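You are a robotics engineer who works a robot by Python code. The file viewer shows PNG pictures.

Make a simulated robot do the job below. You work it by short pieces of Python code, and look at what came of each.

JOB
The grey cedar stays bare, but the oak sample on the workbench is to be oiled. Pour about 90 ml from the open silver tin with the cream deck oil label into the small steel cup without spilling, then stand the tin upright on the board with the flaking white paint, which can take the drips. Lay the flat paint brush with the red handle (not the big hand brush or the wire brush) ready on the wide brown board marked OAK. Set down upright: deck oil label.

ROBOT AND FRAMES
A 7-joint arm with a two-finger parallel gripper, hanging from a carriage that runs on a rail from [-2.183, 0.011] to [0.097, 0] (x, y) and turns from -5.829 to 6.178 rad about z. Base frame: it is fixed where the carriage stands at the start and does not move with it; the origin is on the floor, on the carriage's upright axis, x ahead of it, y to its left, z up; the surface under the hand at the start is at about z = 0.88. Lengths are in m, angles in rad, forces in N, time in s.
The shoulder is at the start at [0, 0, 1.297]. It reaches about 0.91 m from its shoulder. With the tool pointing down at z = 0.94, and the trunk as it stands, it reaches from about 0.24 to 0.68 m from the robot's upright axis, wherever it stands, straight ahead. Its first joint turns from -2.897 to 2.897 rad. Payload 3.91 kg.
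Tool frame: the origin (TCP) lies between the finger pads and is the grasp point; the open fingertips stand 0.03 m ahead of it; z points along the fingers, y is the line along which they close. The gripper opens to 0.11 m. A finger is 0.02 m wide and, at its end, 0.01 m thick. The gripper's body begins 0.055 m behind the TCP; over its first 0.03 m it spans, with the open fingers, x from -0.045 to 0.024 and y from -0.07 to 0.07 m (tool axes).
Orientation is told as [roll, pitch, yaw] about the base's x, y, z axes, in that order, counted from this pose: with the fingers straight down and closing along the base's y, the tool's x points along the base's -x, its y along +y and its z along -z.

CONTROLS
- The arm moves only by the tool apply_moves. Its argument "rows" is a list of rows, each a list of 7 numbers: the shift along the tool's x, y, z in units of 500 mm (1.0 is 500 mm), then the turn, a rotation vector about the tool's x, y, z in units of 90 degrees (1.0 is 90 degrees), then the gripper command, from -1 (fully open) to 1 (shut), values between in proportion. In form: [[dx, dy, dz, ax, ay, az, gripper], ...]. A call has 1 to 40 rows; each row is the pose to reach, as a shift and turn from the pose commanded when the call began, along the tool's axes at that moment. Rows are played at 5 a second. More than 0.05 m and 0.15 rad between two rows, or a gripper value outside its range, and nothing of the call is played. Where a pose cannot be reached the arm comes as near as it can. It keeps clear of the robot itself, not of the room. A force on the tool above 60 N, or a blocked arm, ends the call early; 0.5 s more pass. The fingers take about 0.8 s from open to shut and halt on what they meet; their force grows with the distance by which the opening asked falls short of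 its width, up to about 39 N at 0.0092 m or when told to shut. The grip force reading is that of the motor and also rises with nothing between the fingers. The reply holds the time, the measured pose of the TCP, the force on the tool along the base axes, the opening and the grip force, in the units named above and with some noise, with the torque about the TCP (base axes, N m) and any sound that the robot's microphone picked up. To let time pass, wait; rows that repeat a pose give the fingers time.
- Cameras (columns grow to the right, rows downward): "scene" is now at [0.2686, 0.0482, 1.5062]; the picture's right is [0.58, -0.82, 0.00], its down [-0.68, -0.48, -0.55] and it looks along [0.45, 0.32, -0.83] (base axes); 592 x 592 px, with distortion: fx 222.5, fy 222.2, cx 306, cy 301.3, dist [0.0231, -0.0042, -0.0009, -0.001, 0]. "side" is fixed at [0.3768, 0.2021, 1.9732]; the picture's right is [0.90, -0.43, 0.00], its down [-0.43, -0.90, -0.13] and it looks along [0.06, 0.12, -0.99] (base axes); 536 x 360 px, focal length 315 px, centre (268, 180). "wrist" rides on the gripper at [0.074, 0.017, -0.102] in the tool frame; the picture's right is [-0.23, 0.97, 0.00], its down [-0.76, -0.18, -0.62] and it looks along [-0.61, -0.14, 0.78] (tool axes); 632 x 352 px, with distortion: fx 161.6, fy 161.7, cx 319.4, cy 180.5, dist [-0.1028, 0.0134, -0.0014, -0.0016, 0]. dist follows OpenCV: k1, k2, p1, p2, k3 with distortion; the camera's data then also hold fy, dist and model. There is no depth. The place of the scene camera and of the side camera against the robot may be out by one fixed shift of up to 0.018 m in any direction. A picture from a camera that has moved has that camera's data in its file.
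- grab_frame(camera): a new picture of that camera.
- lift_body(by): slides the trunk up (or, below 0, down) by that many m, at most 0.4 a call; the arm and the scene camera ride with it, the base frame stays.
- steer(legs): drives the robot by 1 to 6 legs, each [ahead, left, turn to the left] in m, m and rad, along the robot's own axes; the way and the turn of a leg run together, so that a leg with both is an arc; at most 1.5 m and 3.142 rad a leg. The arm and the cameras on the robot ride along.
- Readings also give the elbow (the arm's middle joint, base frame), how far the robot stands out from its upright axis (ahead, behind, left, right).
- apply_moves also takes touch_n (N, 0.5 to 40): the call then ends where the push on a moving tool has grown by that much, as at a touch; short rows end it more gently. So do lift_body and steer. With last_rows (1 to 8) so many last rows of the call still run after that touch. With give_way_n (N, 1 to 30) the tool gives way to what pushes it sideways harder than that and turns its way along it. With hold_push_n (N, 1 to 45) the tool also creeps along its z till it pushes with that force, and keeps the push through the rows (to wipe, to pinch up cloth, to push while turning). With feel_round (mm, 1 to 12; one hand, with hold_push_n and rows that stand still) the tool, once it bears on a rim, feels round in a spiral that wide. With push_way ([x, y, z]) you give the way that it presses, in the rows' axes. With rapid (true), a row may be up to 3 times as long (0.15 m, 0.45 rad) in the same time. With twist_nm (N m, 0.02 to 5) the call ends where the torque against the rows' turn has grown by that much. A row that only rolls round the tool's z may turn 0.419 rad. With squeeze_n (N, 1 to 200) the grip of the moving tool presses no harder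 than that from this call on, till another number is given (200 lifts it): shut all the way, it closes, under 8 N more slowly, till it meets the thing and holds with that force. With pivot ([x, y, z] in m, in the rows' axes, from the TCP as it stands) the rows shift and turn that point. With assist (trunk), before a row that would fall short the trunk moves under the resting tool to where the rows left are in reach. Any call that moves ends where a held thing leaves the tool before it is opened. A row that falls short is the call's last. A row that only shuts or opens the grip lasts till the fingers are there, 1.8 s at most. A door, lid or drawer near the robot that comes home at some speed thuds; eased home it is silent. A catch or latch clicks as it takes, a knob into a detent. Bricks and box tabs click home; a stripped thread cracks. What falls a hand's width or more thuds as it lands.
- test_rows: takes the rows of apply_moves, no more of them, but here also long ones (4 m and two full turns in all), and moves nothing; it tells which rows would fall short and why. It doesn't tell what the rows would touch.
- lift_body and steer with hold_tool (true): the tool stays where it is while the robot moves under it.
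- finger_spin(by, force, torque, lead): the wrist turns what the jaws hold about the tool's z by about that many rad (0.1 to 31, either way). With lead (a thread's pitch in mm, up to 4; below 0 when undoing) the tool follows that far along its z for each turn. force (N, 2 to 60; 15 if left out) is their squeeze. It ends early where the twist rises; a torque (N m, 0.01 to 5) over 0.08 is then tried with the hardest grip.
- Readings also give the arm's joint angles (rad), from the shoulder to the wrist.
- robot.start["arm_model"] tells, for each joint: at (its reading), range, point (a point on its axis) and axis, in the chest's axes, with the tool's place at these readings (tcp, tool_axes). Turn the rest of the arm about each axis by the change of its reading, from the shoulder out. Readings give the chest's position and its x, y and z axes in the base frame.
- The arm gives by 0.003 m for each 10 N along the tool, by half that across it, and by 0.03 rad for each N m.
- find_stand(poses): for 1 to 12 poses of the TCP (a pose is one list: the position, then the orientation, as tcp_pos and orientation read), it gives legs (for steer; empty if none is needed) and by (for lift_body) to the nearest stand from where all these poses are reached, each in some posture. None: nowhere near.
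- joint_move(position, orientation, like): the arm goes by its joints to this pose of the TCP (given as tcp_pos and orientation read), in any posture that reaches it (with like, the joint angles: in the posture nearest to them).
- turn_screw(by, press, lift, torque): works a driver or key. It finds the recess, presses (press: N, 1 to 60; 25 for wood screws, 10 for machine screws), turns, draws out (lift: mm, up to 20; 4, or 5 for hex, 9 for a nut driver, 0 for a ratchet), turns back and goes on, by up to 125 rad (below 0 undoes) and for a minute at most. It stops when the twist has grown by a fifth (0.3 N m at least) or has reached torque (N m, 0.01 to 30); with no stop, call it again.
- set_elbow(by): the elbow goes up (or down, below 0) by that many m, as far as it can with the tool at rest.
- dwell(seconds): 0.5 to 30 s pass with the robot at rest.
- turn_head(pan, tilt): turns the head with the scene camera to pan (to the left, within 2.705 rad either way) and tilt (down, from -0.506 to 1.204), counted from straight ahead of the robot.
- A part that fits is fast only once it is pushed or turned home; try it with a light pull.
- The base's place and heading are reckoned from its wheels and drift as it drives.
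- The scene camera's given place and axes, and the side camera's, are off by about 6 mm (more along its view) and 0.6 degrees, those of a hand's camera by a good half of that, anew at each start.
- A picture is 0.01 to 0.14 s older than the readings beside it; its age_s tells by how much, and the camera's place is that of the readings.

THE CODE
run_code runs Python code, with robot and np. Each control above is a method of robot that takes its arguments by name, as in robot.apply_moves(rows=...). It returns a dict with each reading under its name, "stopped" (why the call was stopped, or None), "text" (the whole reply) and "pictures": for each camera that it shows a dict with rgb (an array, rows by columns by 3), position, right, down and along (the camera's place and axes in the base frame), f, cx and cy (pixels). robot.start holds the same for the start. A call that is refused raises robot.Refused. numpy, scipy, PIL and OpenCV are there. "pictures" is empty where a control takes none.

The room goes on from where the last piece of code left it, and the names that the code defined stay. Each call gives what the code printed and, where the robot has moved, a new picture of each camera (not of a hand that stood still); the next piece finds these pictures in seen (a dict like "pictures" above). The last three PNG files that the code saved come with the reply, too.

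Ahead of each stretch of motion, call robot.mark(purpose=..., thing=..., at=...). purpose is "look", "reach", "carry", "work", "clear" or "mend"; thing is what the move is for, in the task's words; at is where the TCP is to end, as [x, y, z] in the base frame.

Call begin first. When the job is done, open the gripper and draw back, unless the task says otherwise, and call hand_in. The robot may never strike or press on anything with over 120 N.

Request:
begin()

```text
The code runs in /workdir/runs/start0.
time: 0.0
tcp_pos: [0.5441, -0.0042, 1.2706]
orientation: [0.001, 0.001, 0.0]
contact_force: [-0.6, 0.2, -0.1]
torque: [0.0, -0.01, 0.02]
gripper_width: 0.11
grip_force: 0.0
joint angles: [0.761, 1.878, -1.435, 1.457, -1.278, 1.735, -2.4]
elbow: [0.2689, -0.205, 1.4084]
trunk travel left (down, up): [-0.219, 0.361]
robot x, y, heading: [0.0019, -0.0004, 0.001]
stands out: [0.598, 0.1, 0.127, 0.281]
chest position: [0.0006, -0.0009, 1.2971]
chest axes: [[1.0, 0.0, 0.0], [0.0, 1.0, 0.0], [0.0, 0.0, 1.0]]
head pan, tilt: [0.613, 0.984]
at 0 s; pictures: scene, wrist, side
```

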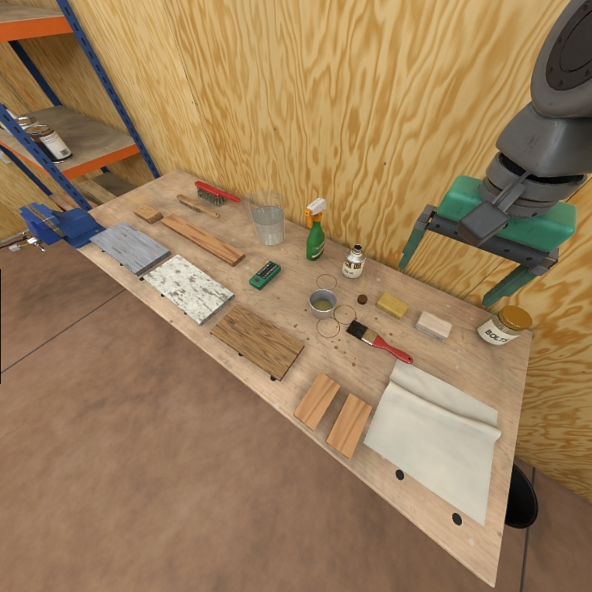

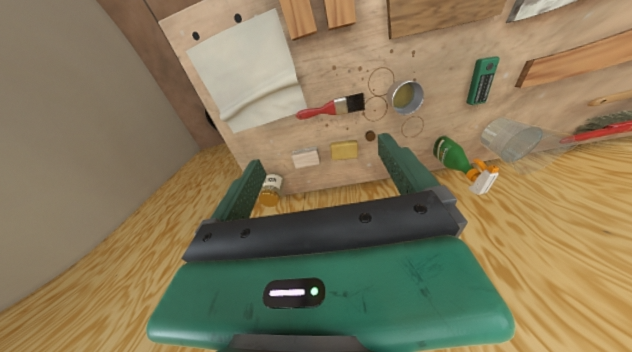

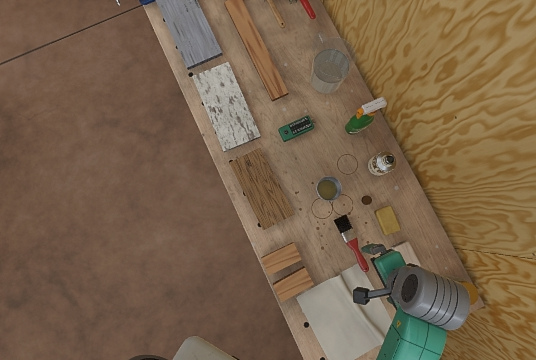

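```python
import numpy as np, cv2
from PIL import Image
S=robot.start
print(S.keys())
for k,v in S.items():
    if k not in('pictures','text'): print(k,v)
for c,p in S['pictures'].items():
    print(c,{k:(v if k!='rgb' else v.shape) for k,v in p.items()})
def crop(p,box,s,name):
    im=Image.fromarray(np.asarray(p['rgb'],dtype=np.uint8)).crop(box)
    im=im.resize((im.width*s,im.height*s),Image.BICUBIC); im.save(name)
crop(S['pictures']['scene'],(270,190,450,370),6,'a.png')
crop(S['pictures']['side'],(290,120,440,280),6,'b.png')
crop(S['pictures']['scene'],(80,180,330,400),4,'c.png')
```

```text
dict_keys(['stopped', 'text', 'time', 'tcp_pos', 'orientation', 'contact_force', 'torque', 'gripper_width', 'grip_force', 'joint angles', 'elbow', 'trunk travel left (down, up)', 'robot x, y, heading', 'stands out', 'chest position', 'chest axes', 'head pan, tilt', 'pictures', 'arm_model'])
stopped None
time 0.0
tcp_pos [0.5441, -0.0042, 1.2706]
orientation [0.001, 0.001, 0.0]
contact_force [-0.6, 0.2, -0.1]
torque [0.0, -0.01, 0.02]
gripper_width 0.11
grip_force 0.0
joint angles [0.761, 1.878, -1.435, 1.457, -1.278, 1.735, -2.4]
elbow [0.2689, -0.205, 1.4084]
trunk travel left (down, up) [-0.219, 0.361]
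robot x, y, heading [0.0019, -0.0004, 0.001]
stands out [0.598, 0.1, 0.127, 0.281]
chest position [0.0006, -0.0009, 1.2971]
chest axes [[1.0, 0.0, 0.0], [0.0, 1.0, 0.0], [0.0, 0.0, 1.0]]
head pan, tilt [0.613, 0.984]
arm_model {'at': [0.76027, 1.87797, -1.43466, 1.457, -1.27688, 1.73451, -2.39965], 'range': [[-2.86234, 2.86234], [-1.15192, 2.16421], [-2.56563, 2.56563], [0.03491, 2.56563], [-2.86234, 2.86234], [-2.00713, 2.00713], [-3.00197, 3.00197]], 'point': [[0.0, 0.0, 0.1028], [0.0, 0.0, 0.0], [0.0737, -0.0701, 0.0323], [0.2701, -0.2056, 0.1124], [0.3732, -0.1598, 0.1411], [0.5435, -0.0036, 0.1792], [0.5435, -0.0036, 0.1092]], 'axis': [[0.0, 0.0, -1.0], [-0.6892, -0.7246, 0.0], [0.6907, -0.6569, 0.3024], [-0.3106, 0.1081, 0.9444], [0.7272, 0.6668, 0.1629], [-0.6758, 0.7371, 0.0], [-0.0001, 0.0, -1.0]], 'slides': [False, False, False, False, False, False, False], 'tcp': [0.5435, -0.0036, -0.0258], 'tool_axes': [[-1.0, -0.0002, 0.0001], [-0.0002, 1.0, 0.0], [-0.0001, 0.0, -1.0]]}
scene {'position': array([0.2686, 0.0482, 1.5062]), 'right': array([ 0.5751, -0.8181,  0.    ]), 'down': array([-0.6815, -0.4791, -0.5532]), 'along': array([ 0.4526,  0.3182, -0.833 ]), 'f': 222.5, 'cx': 306.0, 'cy': 301.3, 'fy': 222.2, 'dist': array([ 0.0231, -0.0042, -0.0009, -0.001 ,  0.    ]), 'model': 'radial', 'age_s': 0.037, 'rgb': (592, 592, 3)}
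wrist {'position': array([0.4705, 0.0127, 1.3724]), 'right': array([2.280e-01, 9.737e-01, 2.000e-04]), 'down': array([ 0.7612, -0.1783,  0.6235]), 'along': array([ 0.6072, -0.1419, -0.7818]), 'f': 161.6, 'cx': 319.4, 'cy': 180.5, 'fy': 161.7, 'dist': array([-0.1028,  0.0134, -0.0014, -0.0016,  0.    ]), 'model': 'radial', 'age_s': 0.027, 'rgb': (352, 632, 3)}
side {'position': array([0.3768, 0.2021, 1.9732]), 'right': array([ 0.9032, -0.4291,  0.    ]), 'down': array([-0.4254, -0.8953, -0.1322]), 'along': array([ 0.0567,  0.1194, -0.9912]), 'f': 315.0, 'cx': 268.0, 'cy': 180.0, 'age_s': 0.051, 'rgb': (360, 536, 3)}
at 0 s; pictures: a.png, b.png, c.png
```

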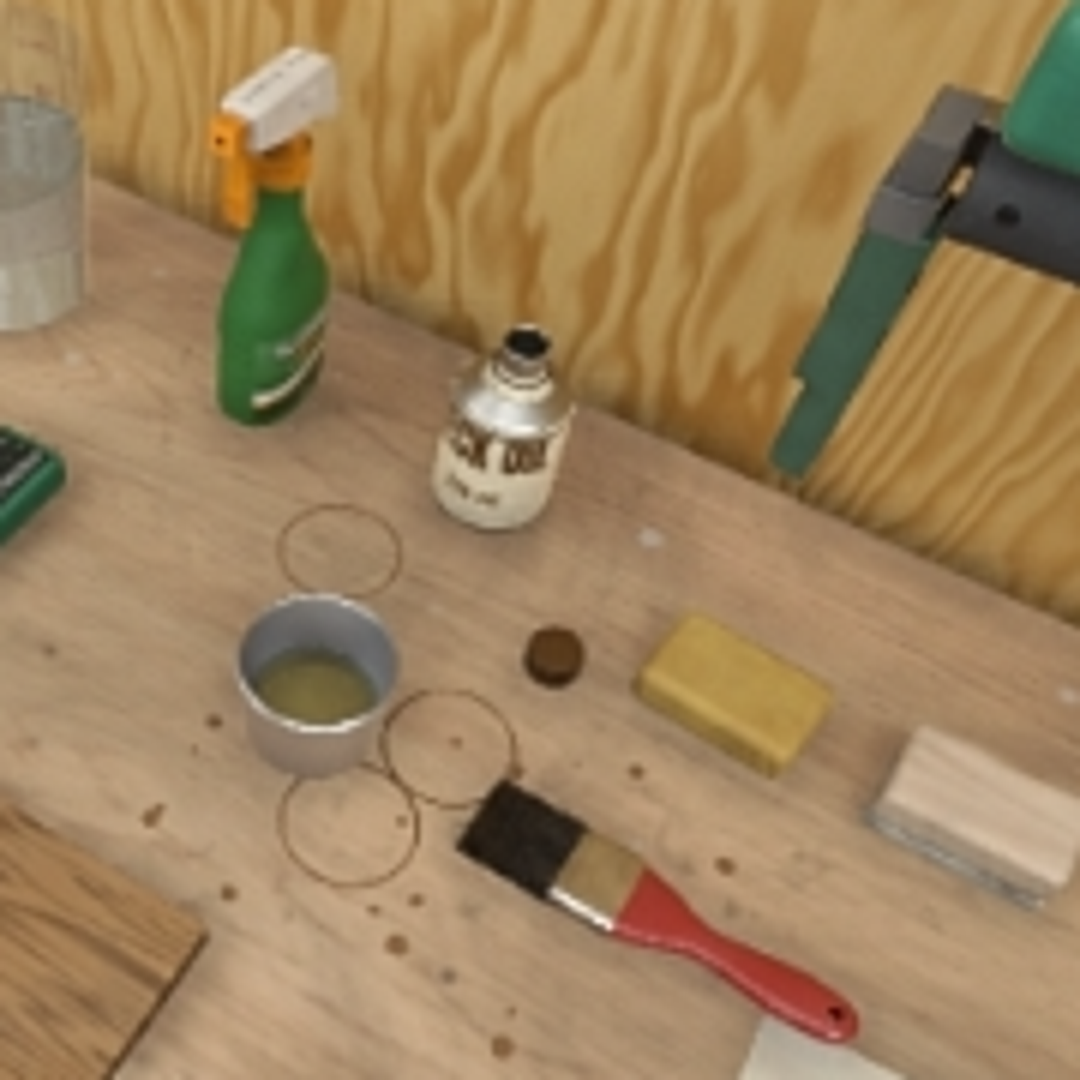

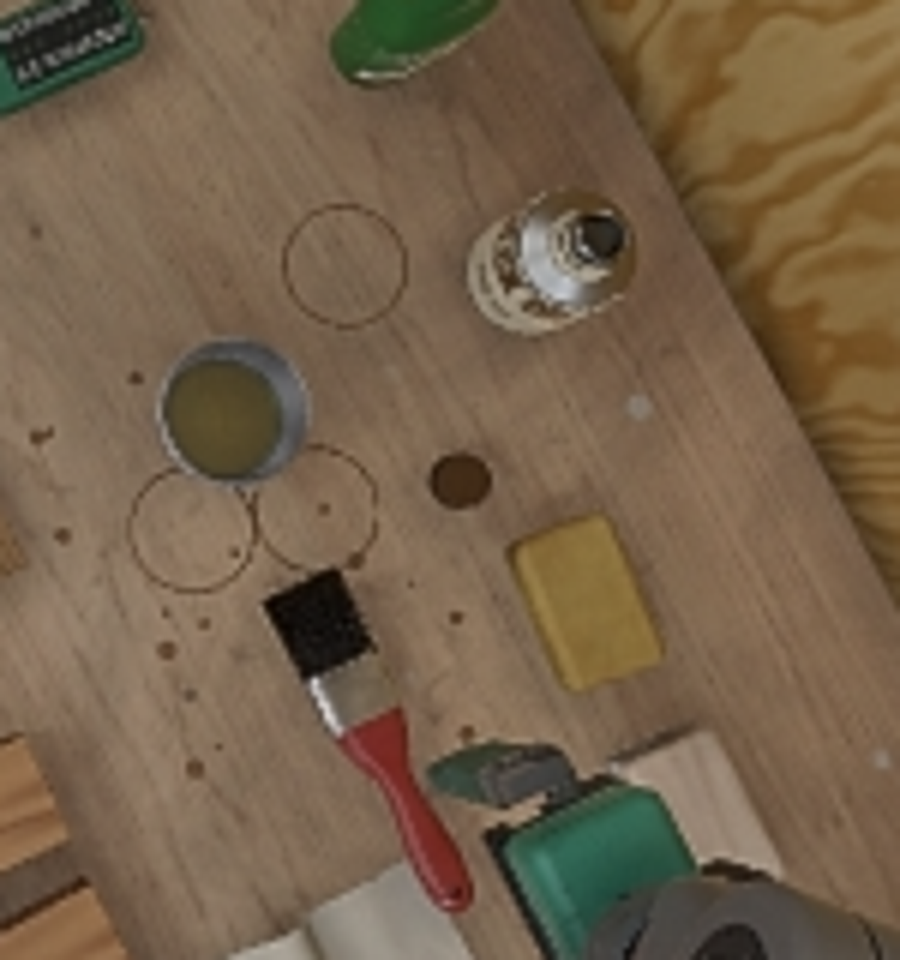

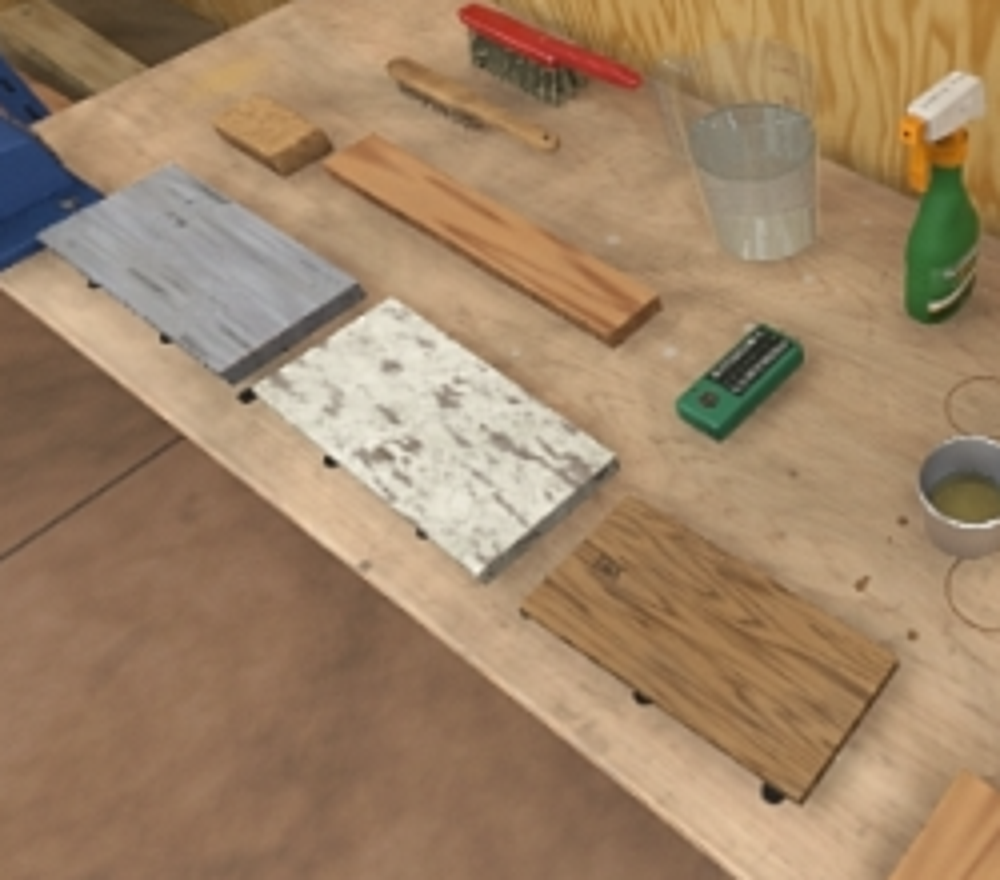

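```python
from scipy.spatial.transform import Rotation as Rot
from scipy.optimize import least_squares
def K(p): return np.array([[p['f'],0,p['cx']],[0,p.get('fy',p['f']),p['cy']],[0,0,1.]])
def D(p): return np.array(p.get('dist',np.zeros(5)),float)
def Rc(p): return np.array([p['right'],p['down'],p['along']],float)
def ray(p,u,v):
    n=cv2.undistortPointsIter(np.array([[[u,v]]],float),K(p),D(p),None,None,(3,100,1e-10))[0,0]
    d=Rc(p).T@np.array([n[0],n[1],1]); return np.array(p['position'],float),d/np.linalg.norm(d)
def onz(p,u,v,z):
    o,d=ray(p,u,v); return o+d*(z-o[2])/d[2]
def proj(p,P):
    P=np.atleast_2d(P).astype(float); Q=(P-p['position'])@Rc(p).T
    return cv2.projectPoints(Q,np.zeros(3),np.zeros(3),K(p),D(p))[0][:,0]
def tri(obs):
    A=np.zeros((3,3));b=np.zeros(3);rs=[ray(*o) for o in obs]
    for o,d in rs:
        M=np.eye(3)-np.outer(d,d);A+=M;b+=M@o
    X=np.linalg.solve(A,b)
    return X,[round(float(np.linalg.norm(np.cross(X-o,d))),4) for o,d in rs]
def avg(cam,n=8):
    ps=[robot.grab_frame(camera=cam)['pictures'][cam] for i in range(n)]
    p=dict(ps[-1]); p['rgb']=np.mean([q['rgb'].astype(float) for q in ps],0); return p
def crop(p,box,s,name,pts=None,gain=1,grid=True):
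    a=np.clip(np.asarray(p['rgb'],float)*gain,0,255).astype(np.uint8)
    im=np.array(Image.fromarray(a).crop(box).resize(((box[2]-box[0])*s,(box[3]-box[1])*s),Image.LANCZOS))
    if grid:
        for u in range((box[0]+9)//10*10,box[2],10):
            x=int((u-box[0]+.5)*s); cv2.line(im,(x,0),(x,8),(255,255,0),1); cv2.putText(im,str(u),(x-12,20),0,.35,(255,255,0),1)
        for v in range((box[1]+9)//10*10,box[3],10):
            y=int((v-box[1]+.5)*s); cv2.line(im,(0,y),(8,y),(255,255,0),1); cv2.putText(im,str(v),(10,y+4),0,.35,(255,255,0),1)
    if pts is not None:
        for u,v in pts:
            cv2.circle(im,(int((u-box[0]+.5)*s),int((v-box[1]+.5)*s)),1,(255,0,255),-1)
    Image.fromarray(im).save(name)
np.set_printoptions(precision=4,suppress=True)
sc0=avg('scene');sd0=avg('side');wr0=avg('wrist')
crop(sc0,(295,235,385,325),12,'a.png')
crop(sd0,(310,140,400,215),12,'b.png',gain=1.4)
crop(wr0,(280,60,440,160),7,'c.png')
```

```text
at 0 s; pictures: a.png, b.png, c.png
```

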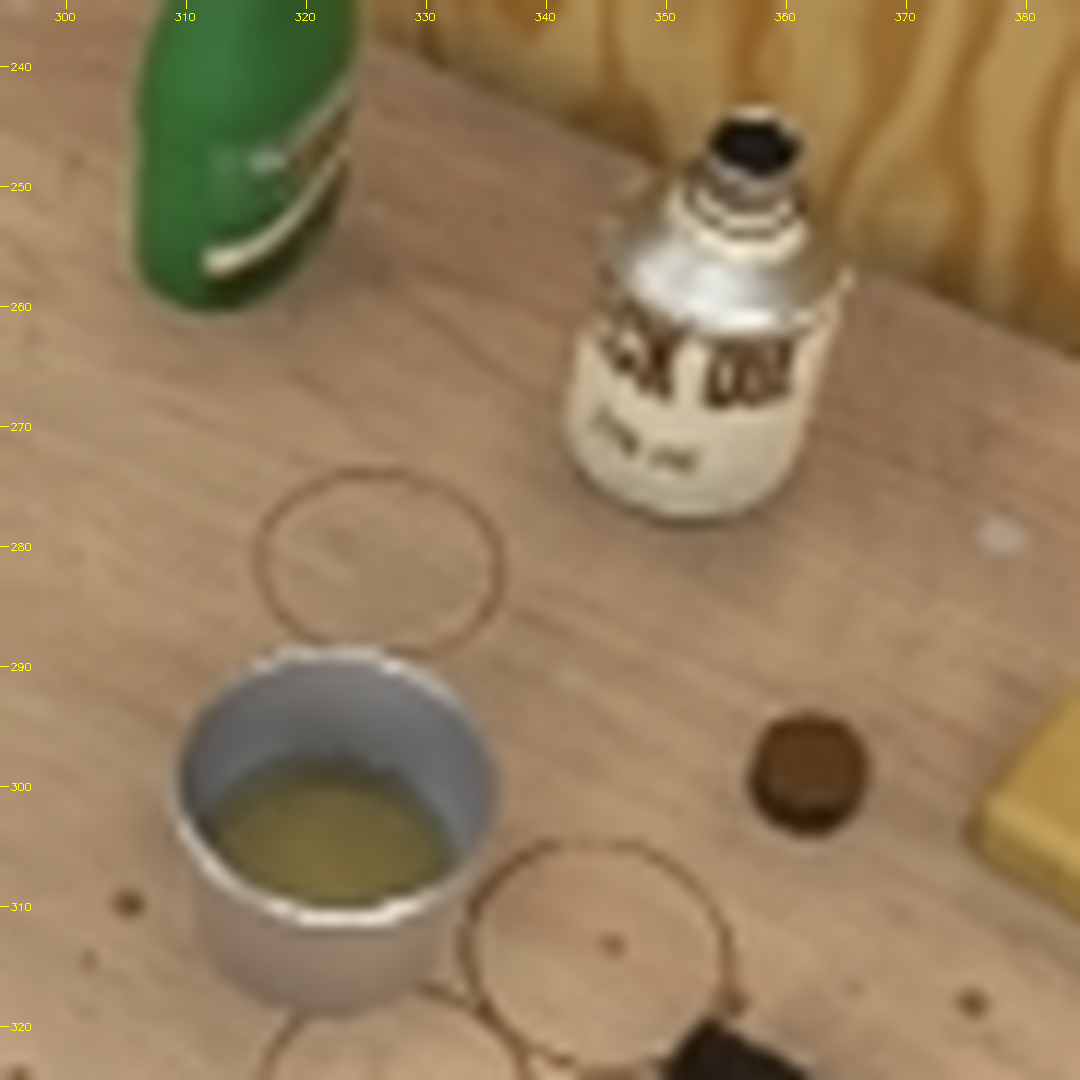

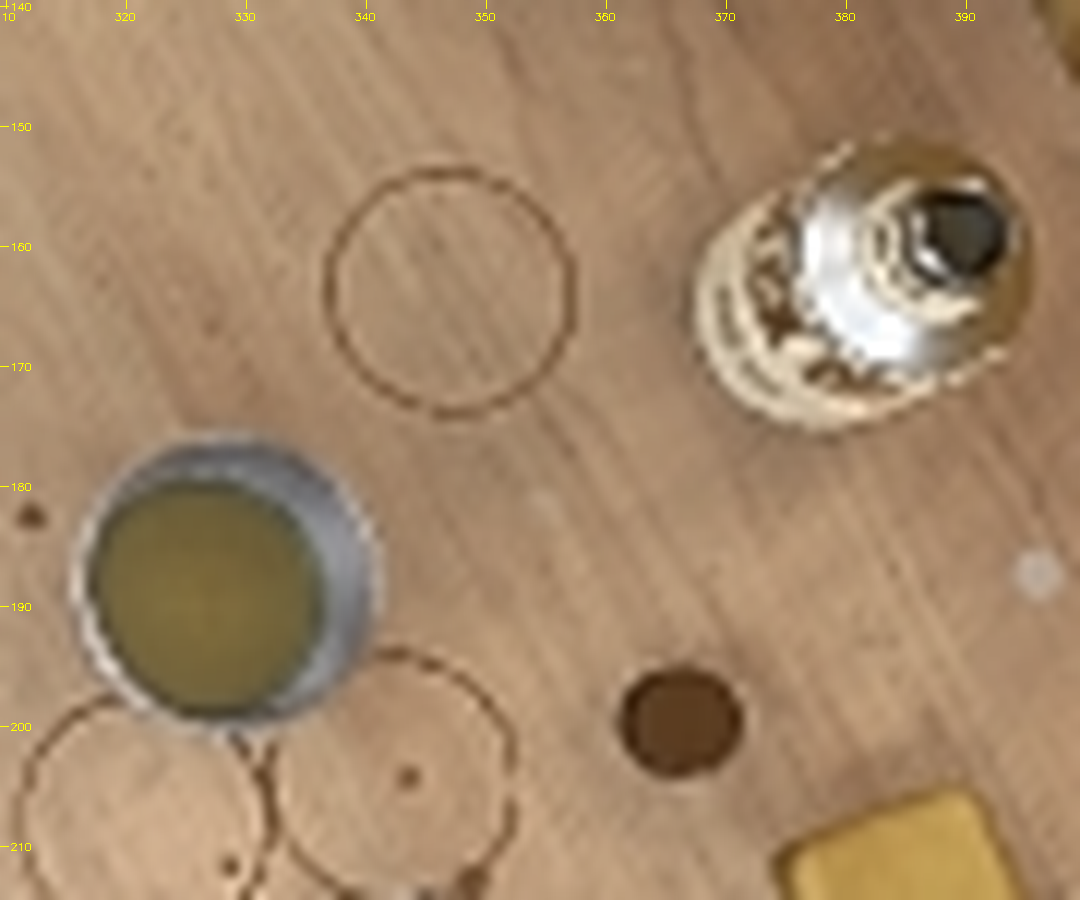

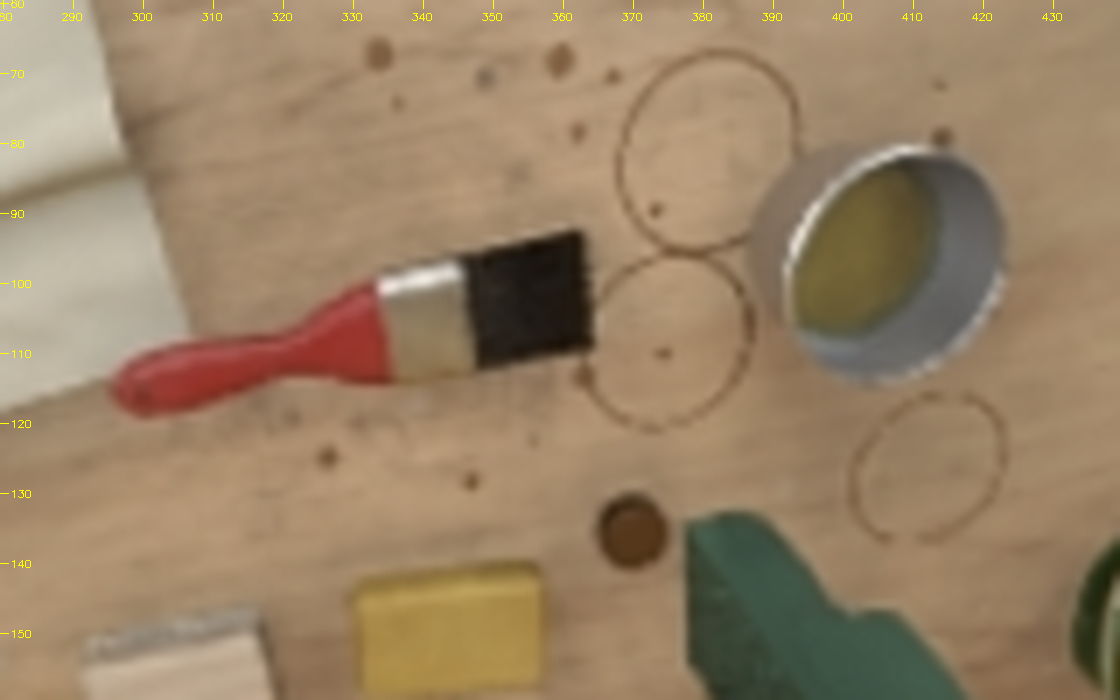

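```python
def dark(p,u,v,r=2):
    g=np.asarray(p['rgb'],float).mean(2)
    for it in range(2):
        iu,iv=int(round(u)),int(round(v))
        w=g[iv-r:iv+r+1,iu-r:iu+r+1]; w=np.clip(np.percentile(w,70)-w,0,None)**1.5
        yy,xx=np.mgrid[iv-r:iv+r+1,iu-r:iu+r+1]; u=(w*xx).sum()/w.sum(); v=(w*yy).sum()/w.sum()
    return u,v
a=lambda x,y:(270+x/6-.5,190+y/6-.5); b=lambda x,y:(290+x/6-.5,120+y/6-.5); c=lambda x,y:(280+x/7-.5,60+y/7-.5)
F=[(a(456,742),b(324,509),c(664,354)),(a(214,721),b(136,378),c(942,137)),(a(636,771),b(456,617),c(471,481)),(a(725,865),b(467,733),c(327,457)),(a(397,944),b(167,651),c(560,60)),(a(502,1046),b(195,769),c(379,54)),(a(449,975),b(189,694),c(486,77)),(a(416,900),b(205,624),c(577,132)),(a(402,821),b(235,552),c(657,210))]
F=[(dark(sc0,*f[0]),dark(sd0,*f[1]),dark(wr0,*f[2])) for f in F]
for f in F:
    print(onz(sc0,*f[0],.88),onz(sd0,*f[1],.88),onz(wr0,*f[2],.88),tri([(sc0,*f[0]),(wr0,*f[2])]),tri([(sd0,*f[1]),(wr0,*f[2])]))
def ortho(p,z,xr,yr,res=.001):
    xs=np.arange(xr[1],xr[0],-res); ys=np.arange(yr[1],yr[0],-res)
    X,Y=np.meshgrid(xs,ys,indexing='ij'); uv=proj(p,np.c_[X.ravel(),Y.ravel(),np.full(X.size,z)]).reshape(*X.shape,2).astype(np.float32)
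    im=cv2.remap(np.asarray(p['rgb'],np.float32),uv[...,0],uv[...,1],cv2.INTER_CUBIC)
    im=np.ascontiguousarray(np.clip(im,0,255).astype(np.uint8))
    for x in np.arange(np.ceil(xr[0]*10)/10,xr[1],.1):
        r=int((xr[1]-x)/res); cv2.line(im,(0,r),(10,r),(255,255,0),1); cv2.putText(im,'%.1f'%x,(12,r+4),0,.4,(255,255,0),1)
    for y in np.arange(np.ceil(yr[0]*10)/10,yr[1],.1):
        r=int((yr[1]-y)/res); cv2.line(im,(r,0),(r,10),(255,255,0),1); cv2.putText(im,'%.1f'%y,(r-10,22),0,.4,(255,255,0),1)
    return im
Image.fromarray(ortho(sc0,.88,(.2,1.0),(-.3,.9))).save('a.png')
Image.fromarray(ortho(sd0,.88,(.2,1.0),(-.3,.9))).save('b.png')
Image.fromarray(ortho(wr0,.88,(.2,1.0),(-.3,.9))).save('c.png')
```

```text
[0.6444 0.1548 0.88  ] [0.6387 0.1454 0.88  ] [0.6305 0.1429 0.88  ] (array([0.6252, 0.1434, 0.9057]), [0.0074, 0.0074]) (array([0.6383, 0.1456, 0.8669]), [0.0035, 0.0035])
[0.58   0.2698 0.88  ] [0.575  0.2591 0.88  ] [0.5675 0.2582 0.88  ] (array([0.5676, 0.2573, 0.8963]), [0.007, 0.007]) (array([0.5716, 0.2593, 0.8782]), [0.0037, 0.0037])
[0.6837 0.0671 0.88  ] [0.6791 0.0567 0.88  ] [0.6687 0.0548 0.88  ] (array([0.6544, 0.0586, 0.9207]), [0.0075, 0.0075]) (array([0.6828, 0.0553, 0.8542]), [0.0038, 0.0038])
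[0.6595 0.0059 0.88  ] [ 0.6548 -0.0072  0.88  ] [ 0.6442 -0.0058  0.88  ] (array([0.627 , 0.0027, 0.9309]), [0.0066, 0.0066]) (array([ 0.6567, -0.0091,  0.8566]), [0.0046, 0.0046])
[0.526  0.1212 0.88  ] [0.5212 0.111  0.88  ] [0.5133 0.1106 0.88  ] (array([0.5127, 0.1117, 0.9072]), [0.0066, 0.0066]) (array([0.5169, 0.1107, 0.8829]), [0.0039, 0.0039])
[0.5107 0.0545 0.88  ] [0.5059 0.0448 0.88  ] [0.4979 0.045  0.88  ] (array([0.497 , 0.0486, 0.9125]), [0.0057, 0.0057]) (array([0.5009, 0.0454, 0.8912]), [0.0038, 0.0038])
[0.5264 0.0928 0.88  ] [0.5209 0.0842 0.88  ] [0.5136 0.0825 0.88  ] (array([0.5124, 0.0845, 0.9099]), [0.0064, 0.0064]) (array([0.5174, 0.0834, 0.8782]), [0.0037, 0.0037])
[0.5521 0.1255 0.88  ] [0.5473 0.1148 0.88  ] [0.5392 0.1148 0.88  ] (array([0.5372, 0.1156, 0.9076]), [0.0066, 0.0066]) (array([0.5429, 0.1148, 0.882 ]), [0.004, 0.004])
[0.5903 0.1503 0.88  ] [0.5855 0.1409 0.88  ] [0.5746 0.1407 0.88  ] (array([0.5697, 0.1384, 0.9144]), [0.0067, 0.0067]) (array([0.5805, 0.1412, 0.8778]), [0.0053, 0.0053])
at 0 s; pictures: a.png, b.png, c.png
```

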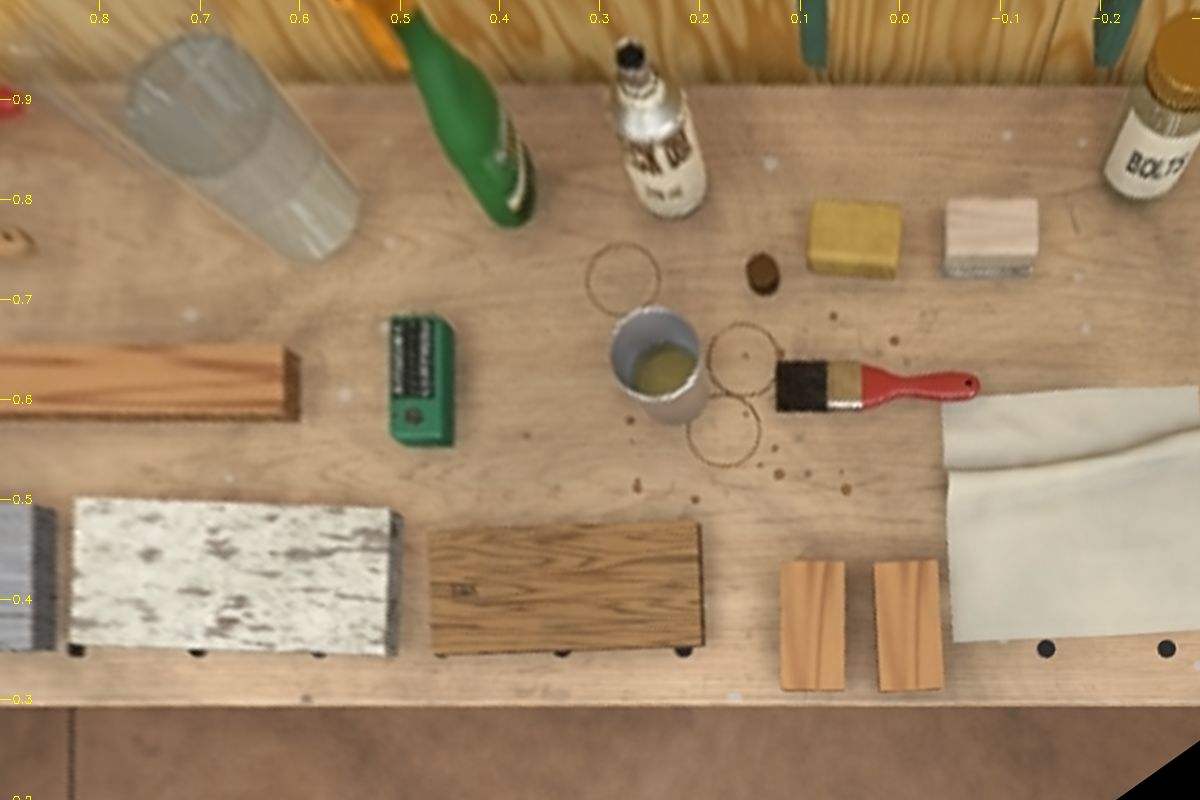

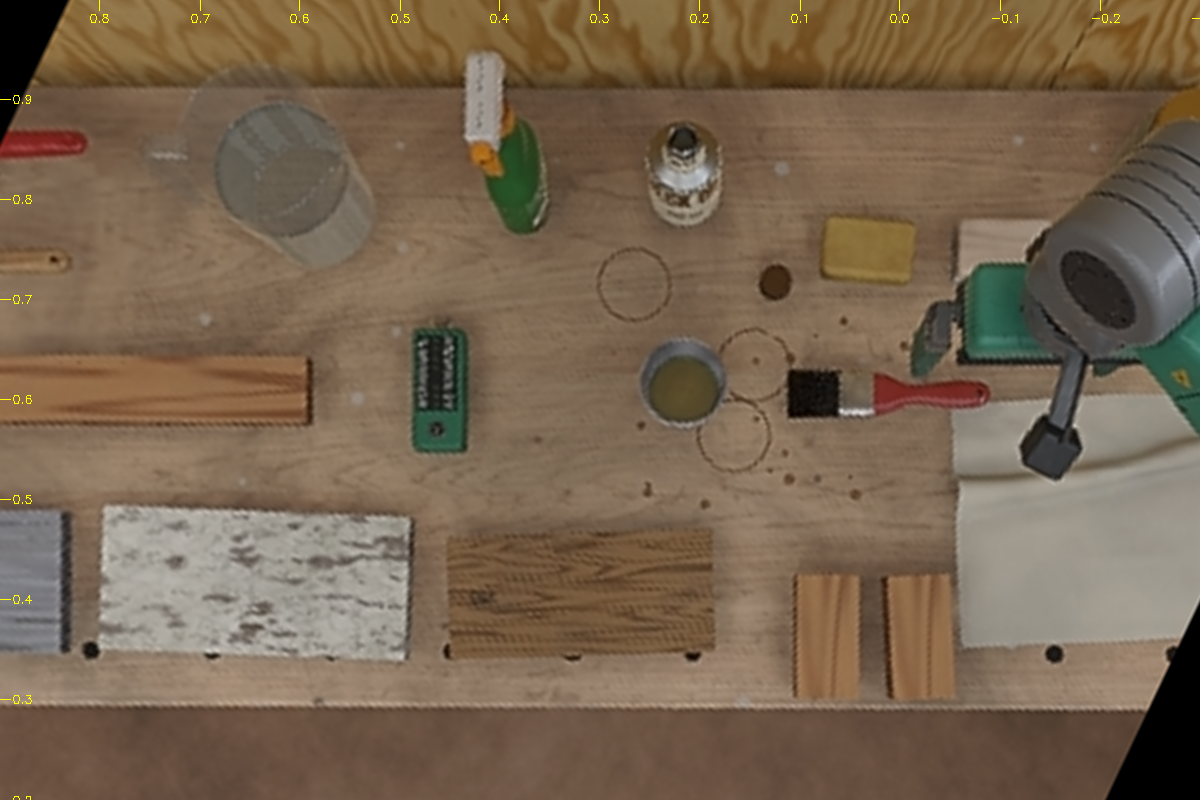

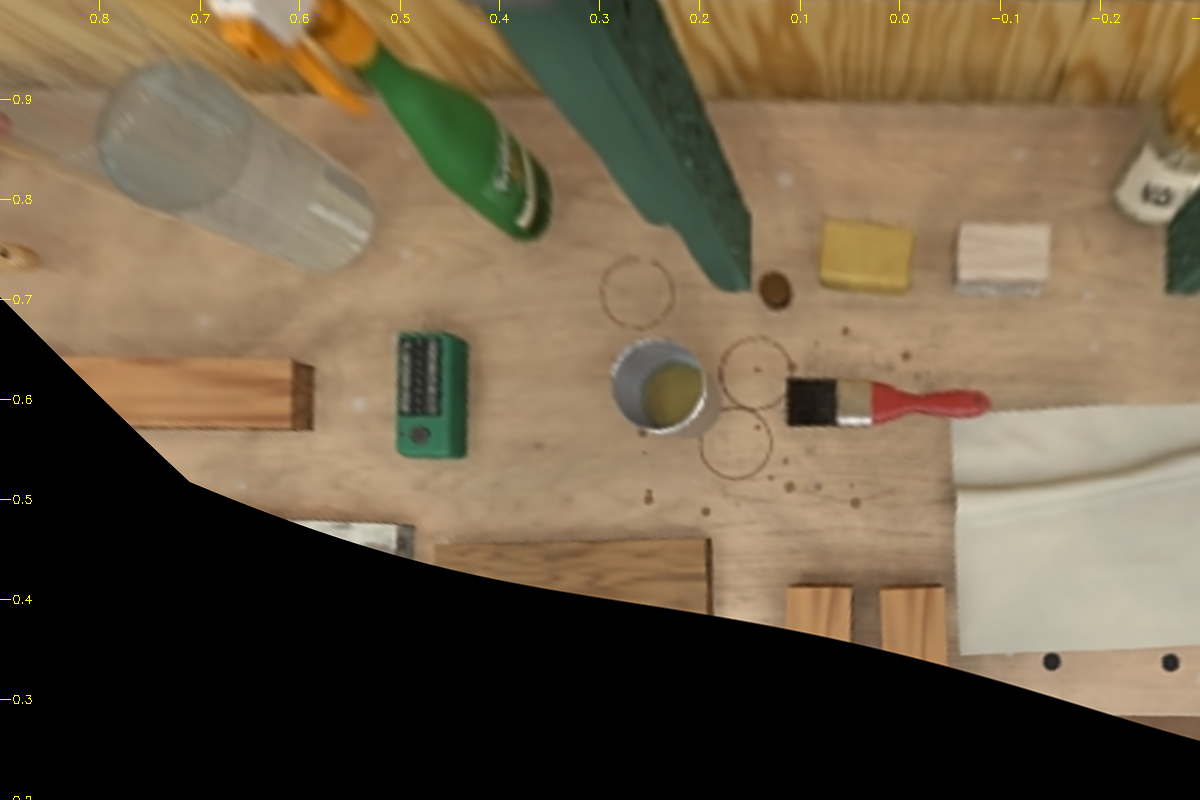

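```python
def blob(p,u,v,sign=1,r=2):
    q={'rgb':np.asarray(p['rgb'],float)*sign}; return dark(q,u,v,r)
def fromortho(p,c,r,z=.88): return proj(p,[1.0-r*.001,.9-c*.001,z])[0]
G=[((770,163),(782,168),(785,179),-1),((1006,135),(1018,140),(1019,154),-1),((191,315),(205,319),(204,322),-1),((345,395),(358,398),(358,404),-1),((695,499),(705,503),(706,511),1),((1046,649),(1054,654),(1052,661),1),((1166,649),None,(1171,662),1),((526,435),(537,440),(540,445),1),((1085,329),None,(1095,346),-1)]
F2=list(F)
for g in G:
    F2.append(tuple(None if g[i] is None else blob(p,*fromortho(p,*g[i]),g[3],r=(7 if g[0][1]==649 else 2)) for i,p in enumerate((sc0,sd0,wr0))))
def adj(p,x):
    q=dict(p); R=Rot.from_rotvec(x[3:6]).as_matrix()
    q['position']=np.array(p['position'])+x[:3]
    for k in('right','down','along'): q[k]=R@np.array(p[k])
    return q
def res(x):
    cams=[adj(p,x[6*i:6*i+6]) for i,p in enumerate((sc0,sd0,wr0))]; z=x[18]; r=[]
    for j,f in enumerate(F2):
        P=[x[19+2*j],x[20+2*j],z]
        for i in range(3):
            if f[i] is not None: r+=list((proj(cams[i],P)[0]-f[i])/.25)
    r+=list(x[0:3]/.01)+list(x[3:6]/.008)+list(x[6:9]/.01)+list(x[9:12]/.008)+list(x[12:15]/.0025)+list(x[15:18]/.004)+[(z-.88)/.004]
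    return np.array(r)
x0=np.r_[np.zeros(18),.88,np.concatenate([onz(wr0,*f[2],.88)[:2] for f in F2])]
sol=least_squares(res,x0,loss='soft_l1',x_scale=.01); X=sol.x
print(X[:18].reshape(3,6),X[18]); print(np.round(res(X),1))
sc=adj(sc0,X[0:6]);sd=adj(sd0,X[6:12]);wr=adj(wr0,X[12:18]);ZT=X[18]
print('mouth',tri([(sc,357.5,246.6),(sd,389.8,159.0)]))
print('cup rim',tri([(sc,322.4,299.9),(sd,328.4,188.1),(wr,407.5,97.2)]))
for i in range(3):
    r=robot.dwell(seconds=1.0); print(r['text'] if i==0 else (r['contact_force'],r['torque']))
print(r.keys())
```

```text
[[-0.0107 -0.0079 -0.0053 -0.0046  0.0002 -0.0082]
 [-0.0008 -0.0048 -0.0059  0.0011  0.0051 -0.0039]
 [ 0.0005  0.0007  0.0011 -0.008  -0.0004  0.0023]] 0.8790205846215687
[-0.5  0.1  0.8  0.5  0.3 -0.1 -0.6  0.3 -0.3 -0.3 -0.6  0.5  0.3 -0.
 -0.2  0.4  0.7  0.1  1.4  0.5 -1.2 -1.9 -0.   0.3  0.3  0.1 -0.1 -0.3
 -0.  -0.1  0.1 -0.2 -0.  -0.2 -0.3 -0.2 -0.2 -0.1  1.1  0.7  0.4 -0.4
  0.2  0.1 -0.4 -0.7 -0.4  0.1 -1.6  0.  -1.   0.1 -0.9  3.   0.2  0.1
 -0.   0.5  0.9  0.2 -0.1  0.2  0.1  0.2  0.3  0.2  0.1 -0.2  0.6 -0.4
 -0.2 -1.1 -0.   0.  -0.5  0.3  0.1  0.5 -0.   0.1  0.1  0.1  0.1  0.
 -0.2 -0.1  1.1  0.3 -0.1 -0.4 -0.  -0.1 -0.2 -0.   0.1 -0.1  0.2 -0.
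  0.  -0.2  0.4 -0.3  0.2 -0.6 -1.1 -0.8 -0.5 -0.6  0.  -1.  -0.1 -0.5
 -0.6  0.1  0.6 -0.5  0.2  0.3  0.4 -2.  -0.1  0.6 -0.2]
mouth (array([0.7969, 0.2097, 1.0022]), [0.0002, 0.0002])
cup rim (array([0.5965, 0.2117, 0.9386]), [0.0006, 0.0007, 0.0011])
time: 1.0
tcp_pos: [0.5441, -0.0042, 1.2706]
orientation: [0.001, 0.001, 0.0]
contact_force: [-0.1, 0.6, 0.8]
mean force: [-0.2, -0.2, 0.09]
torque: [0.02, 0.01, 0.03]
gripper_width: 0.11
grip_force: 0.1
joint angles: [0.761, 1.878, -1.435, 1.457, -1.278, 1.735, -2.4]
elbow: [0.2689, -0.205, 1.4084]
trunk travel left (down, up): [-0.219, 0.361]
robot x, y, heading: [0.0019, -0.0004, 0.001]
stands out: [0.598, 0.1, 0.127, 0.281]
chest position: [0.0006, -0.0009, 1.2971]
chest axes: [[1.0, 0.0, 0.0], [0.0, 1.0, 0.0], [0.0, 0.0, 1.0]]
head pan, tilt: [0.613, 0.984]
([-0.4, 0.8, -0.1], [0.02, 0.02, 0.03])
([1.0, 0.3, -0.6], [0.0, -0.01, 0.0])
dict_keys(['stopped', 'text', 'time', 'tcp_pos', 'orientation', 'contact_force', 'mean force', 'torque', 'gripper_width', 'grip_force', 'joint angles', 'elbow', 'trunk travel left (down, up)', 'robot x, y, heading', 'stands out', 'chest position', 'chest axes', 'head pan, tilt', 'pictures'])
at 3 s; pictures: scene, wrist, side
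```

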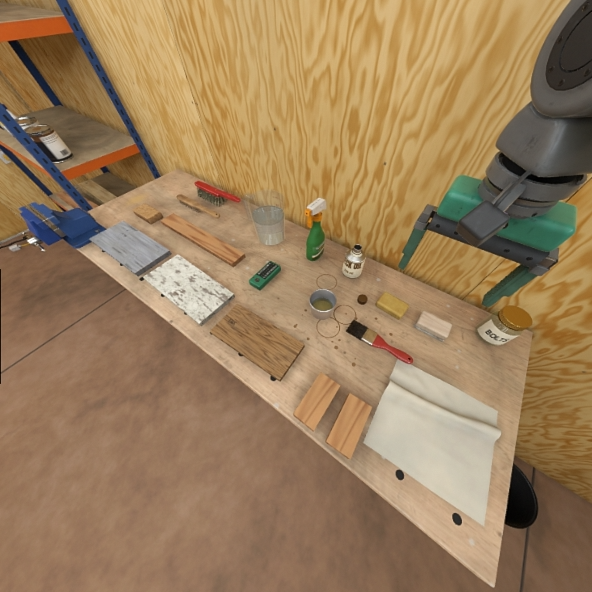

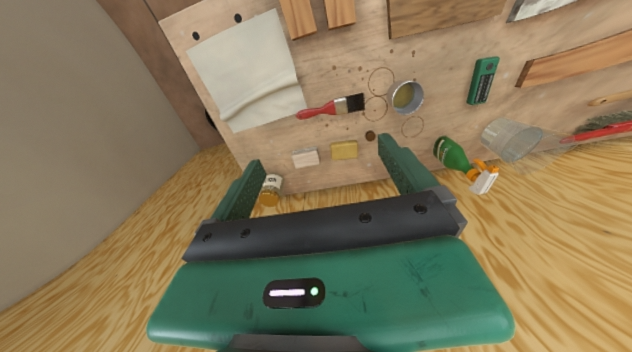

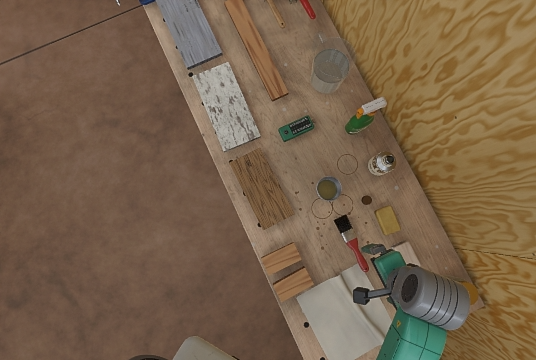

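```python
def circ(c,r,n=60):
    t=np.linspace(0,2*np.pi,n,endpoint=False); return np.c_[c[0]+r*np.cos(t),c[1]+r*np.sin(t),np.full(n,c[2])]
def fitcirc(obs,x0,fix=None):
    def f(x):
        if fix: 
            x=x.copy()
            for k,v in fix.items(): x[k]=v
        return [np.linalg.norm(onz(p,u,v,x[2])[:2]-x[:2])-x[3] for p,pts in obs for u,v in pts]
    s=least_squares(f,x0,x_scale=.01); x=s.x
    if fix:
        for k,v in fix.items(): x[k]=v
    return x,np.std(s.fun)
A=lambda L:[(295+x/12-.5,235+y/12-.5) for x,y in L]; B=lambda L:[(310+x/12-.5,140+y/12-.5) for x,y in L]; C=lambda L:[(280+x/7-.5,60+y/7-.5) for x,y in L]
rim=fitcirc([(sc,A([(330,652),(420,675),(270,660),(178,810),(220,878),(330,920),(410,908),(495,800)])),(sd,B([(225,436),(78,590),(100,665),(230,730),(376,580),(355,510)])),(wr,C([(905,149),(840,180),(793,250),(795,310),(1000,275),(960,340)]))],[.596,.212,.94,.04]);print('rim',rim)
oil=fitcirc([(sc,A([(330,755),(260,772),(205,825),(400,775),(450,840)])),(sd,B([(205,477),(290,510),(328,595),(300,678),(140,497)])),(wr,C([(938,215),(925,275),(880,325),(835,338),(932,180)]))],[.596,.212,.9,.035]);print('oil',oil)
print(fitcirc([(sc,A([(330,755),(260,772),(205,825),(400,775),(450,840)])),(sd,B([(205,477),(290,510),(328,595),(300,678),(140,497)])),(wr,C([(938,215),(925,275),(880,325),(835,338),(932,180)]))],[.596,.212,.9,.035],fix={0:rim[0][0],1:rim[0][1]}))
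print('cupbase',fitcirc([(sc,A([(320,1017),(240,992),(400,995)])),(wr,C([(752,240),(760,290),(775,185)]))],[.596,.212,.88,.035],fix={0:rim[0][0],1:rim[0][1],2:ZT}))
tb=fitcirc([(sc,A([(568,430),(600,487),(690,520),(770,492),(800,450)])),(sd,B([(697,310),(720,235),(730,390),(820,430)]))],[.8,.21,.88,.035],fix={2:ZT});print('tinbase',tb)
ts=fitcirc([(sc,A([(612,265),(650,318),(730,340),(810,320),(848,275)])),(sd,B([(798,240),(830,335),(910,372),(1000,345),(1035,250),(920,138),(835,160)]))],[.8,.21,.96,.035]);print('tinsh',ts)
tm=fitcirc([(sc,A([(708,147),(755,117),(800,147),(755,178)])),(sd,B([(917,228),(962,190),(1008,235),(965,280)]))],[.8,.21,1.0,.012]);print('tinmouth',tm)
pts=np.vstack([circ(x[0][:3],x[0][3]) for x in(rim,oil,tb,ts,tm)])
crop(sc,(295,235,385,325),12,'a.png',proj(sc,pts)); crop(sd,(310,140,400,215),12,'b.png',proj(sd,pts),gain=1.4)
crop(sc,(390,130,592,330),5,'c.png')
```

```text
rim (array([0.5967, 0.2119, 0.9401, 0.0406]), np.float64(0.0006010269691294096))
oil (array([0.5974, 0.2112, 0.9004, 0.0348]), np.float64(0.0007334155066002754))
(array([0.5967, 0.2119, 0.9005, 0.0348]), np.float64(0.0009978785852518299))
cupbase (array([0.5967, 0.2119, 0.879 , 0.0342]), np.float64(0.00023652548907074822))
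tinbase (array([0.8027, 0.211 , 0.879 , 0.0349]), np.float64(0.0015021282074357467))
tinsh (array([0.8025, 0.2113, 0.9558, 0.0328]), np.float64(0.0007946142245371373))
tinmouth (array([0.7967, 0.2098, 1.0015, 0.0119]), np.float64(0.00033464089394762164))
at 3 s; pictures: a.png, b.png, c.png
```

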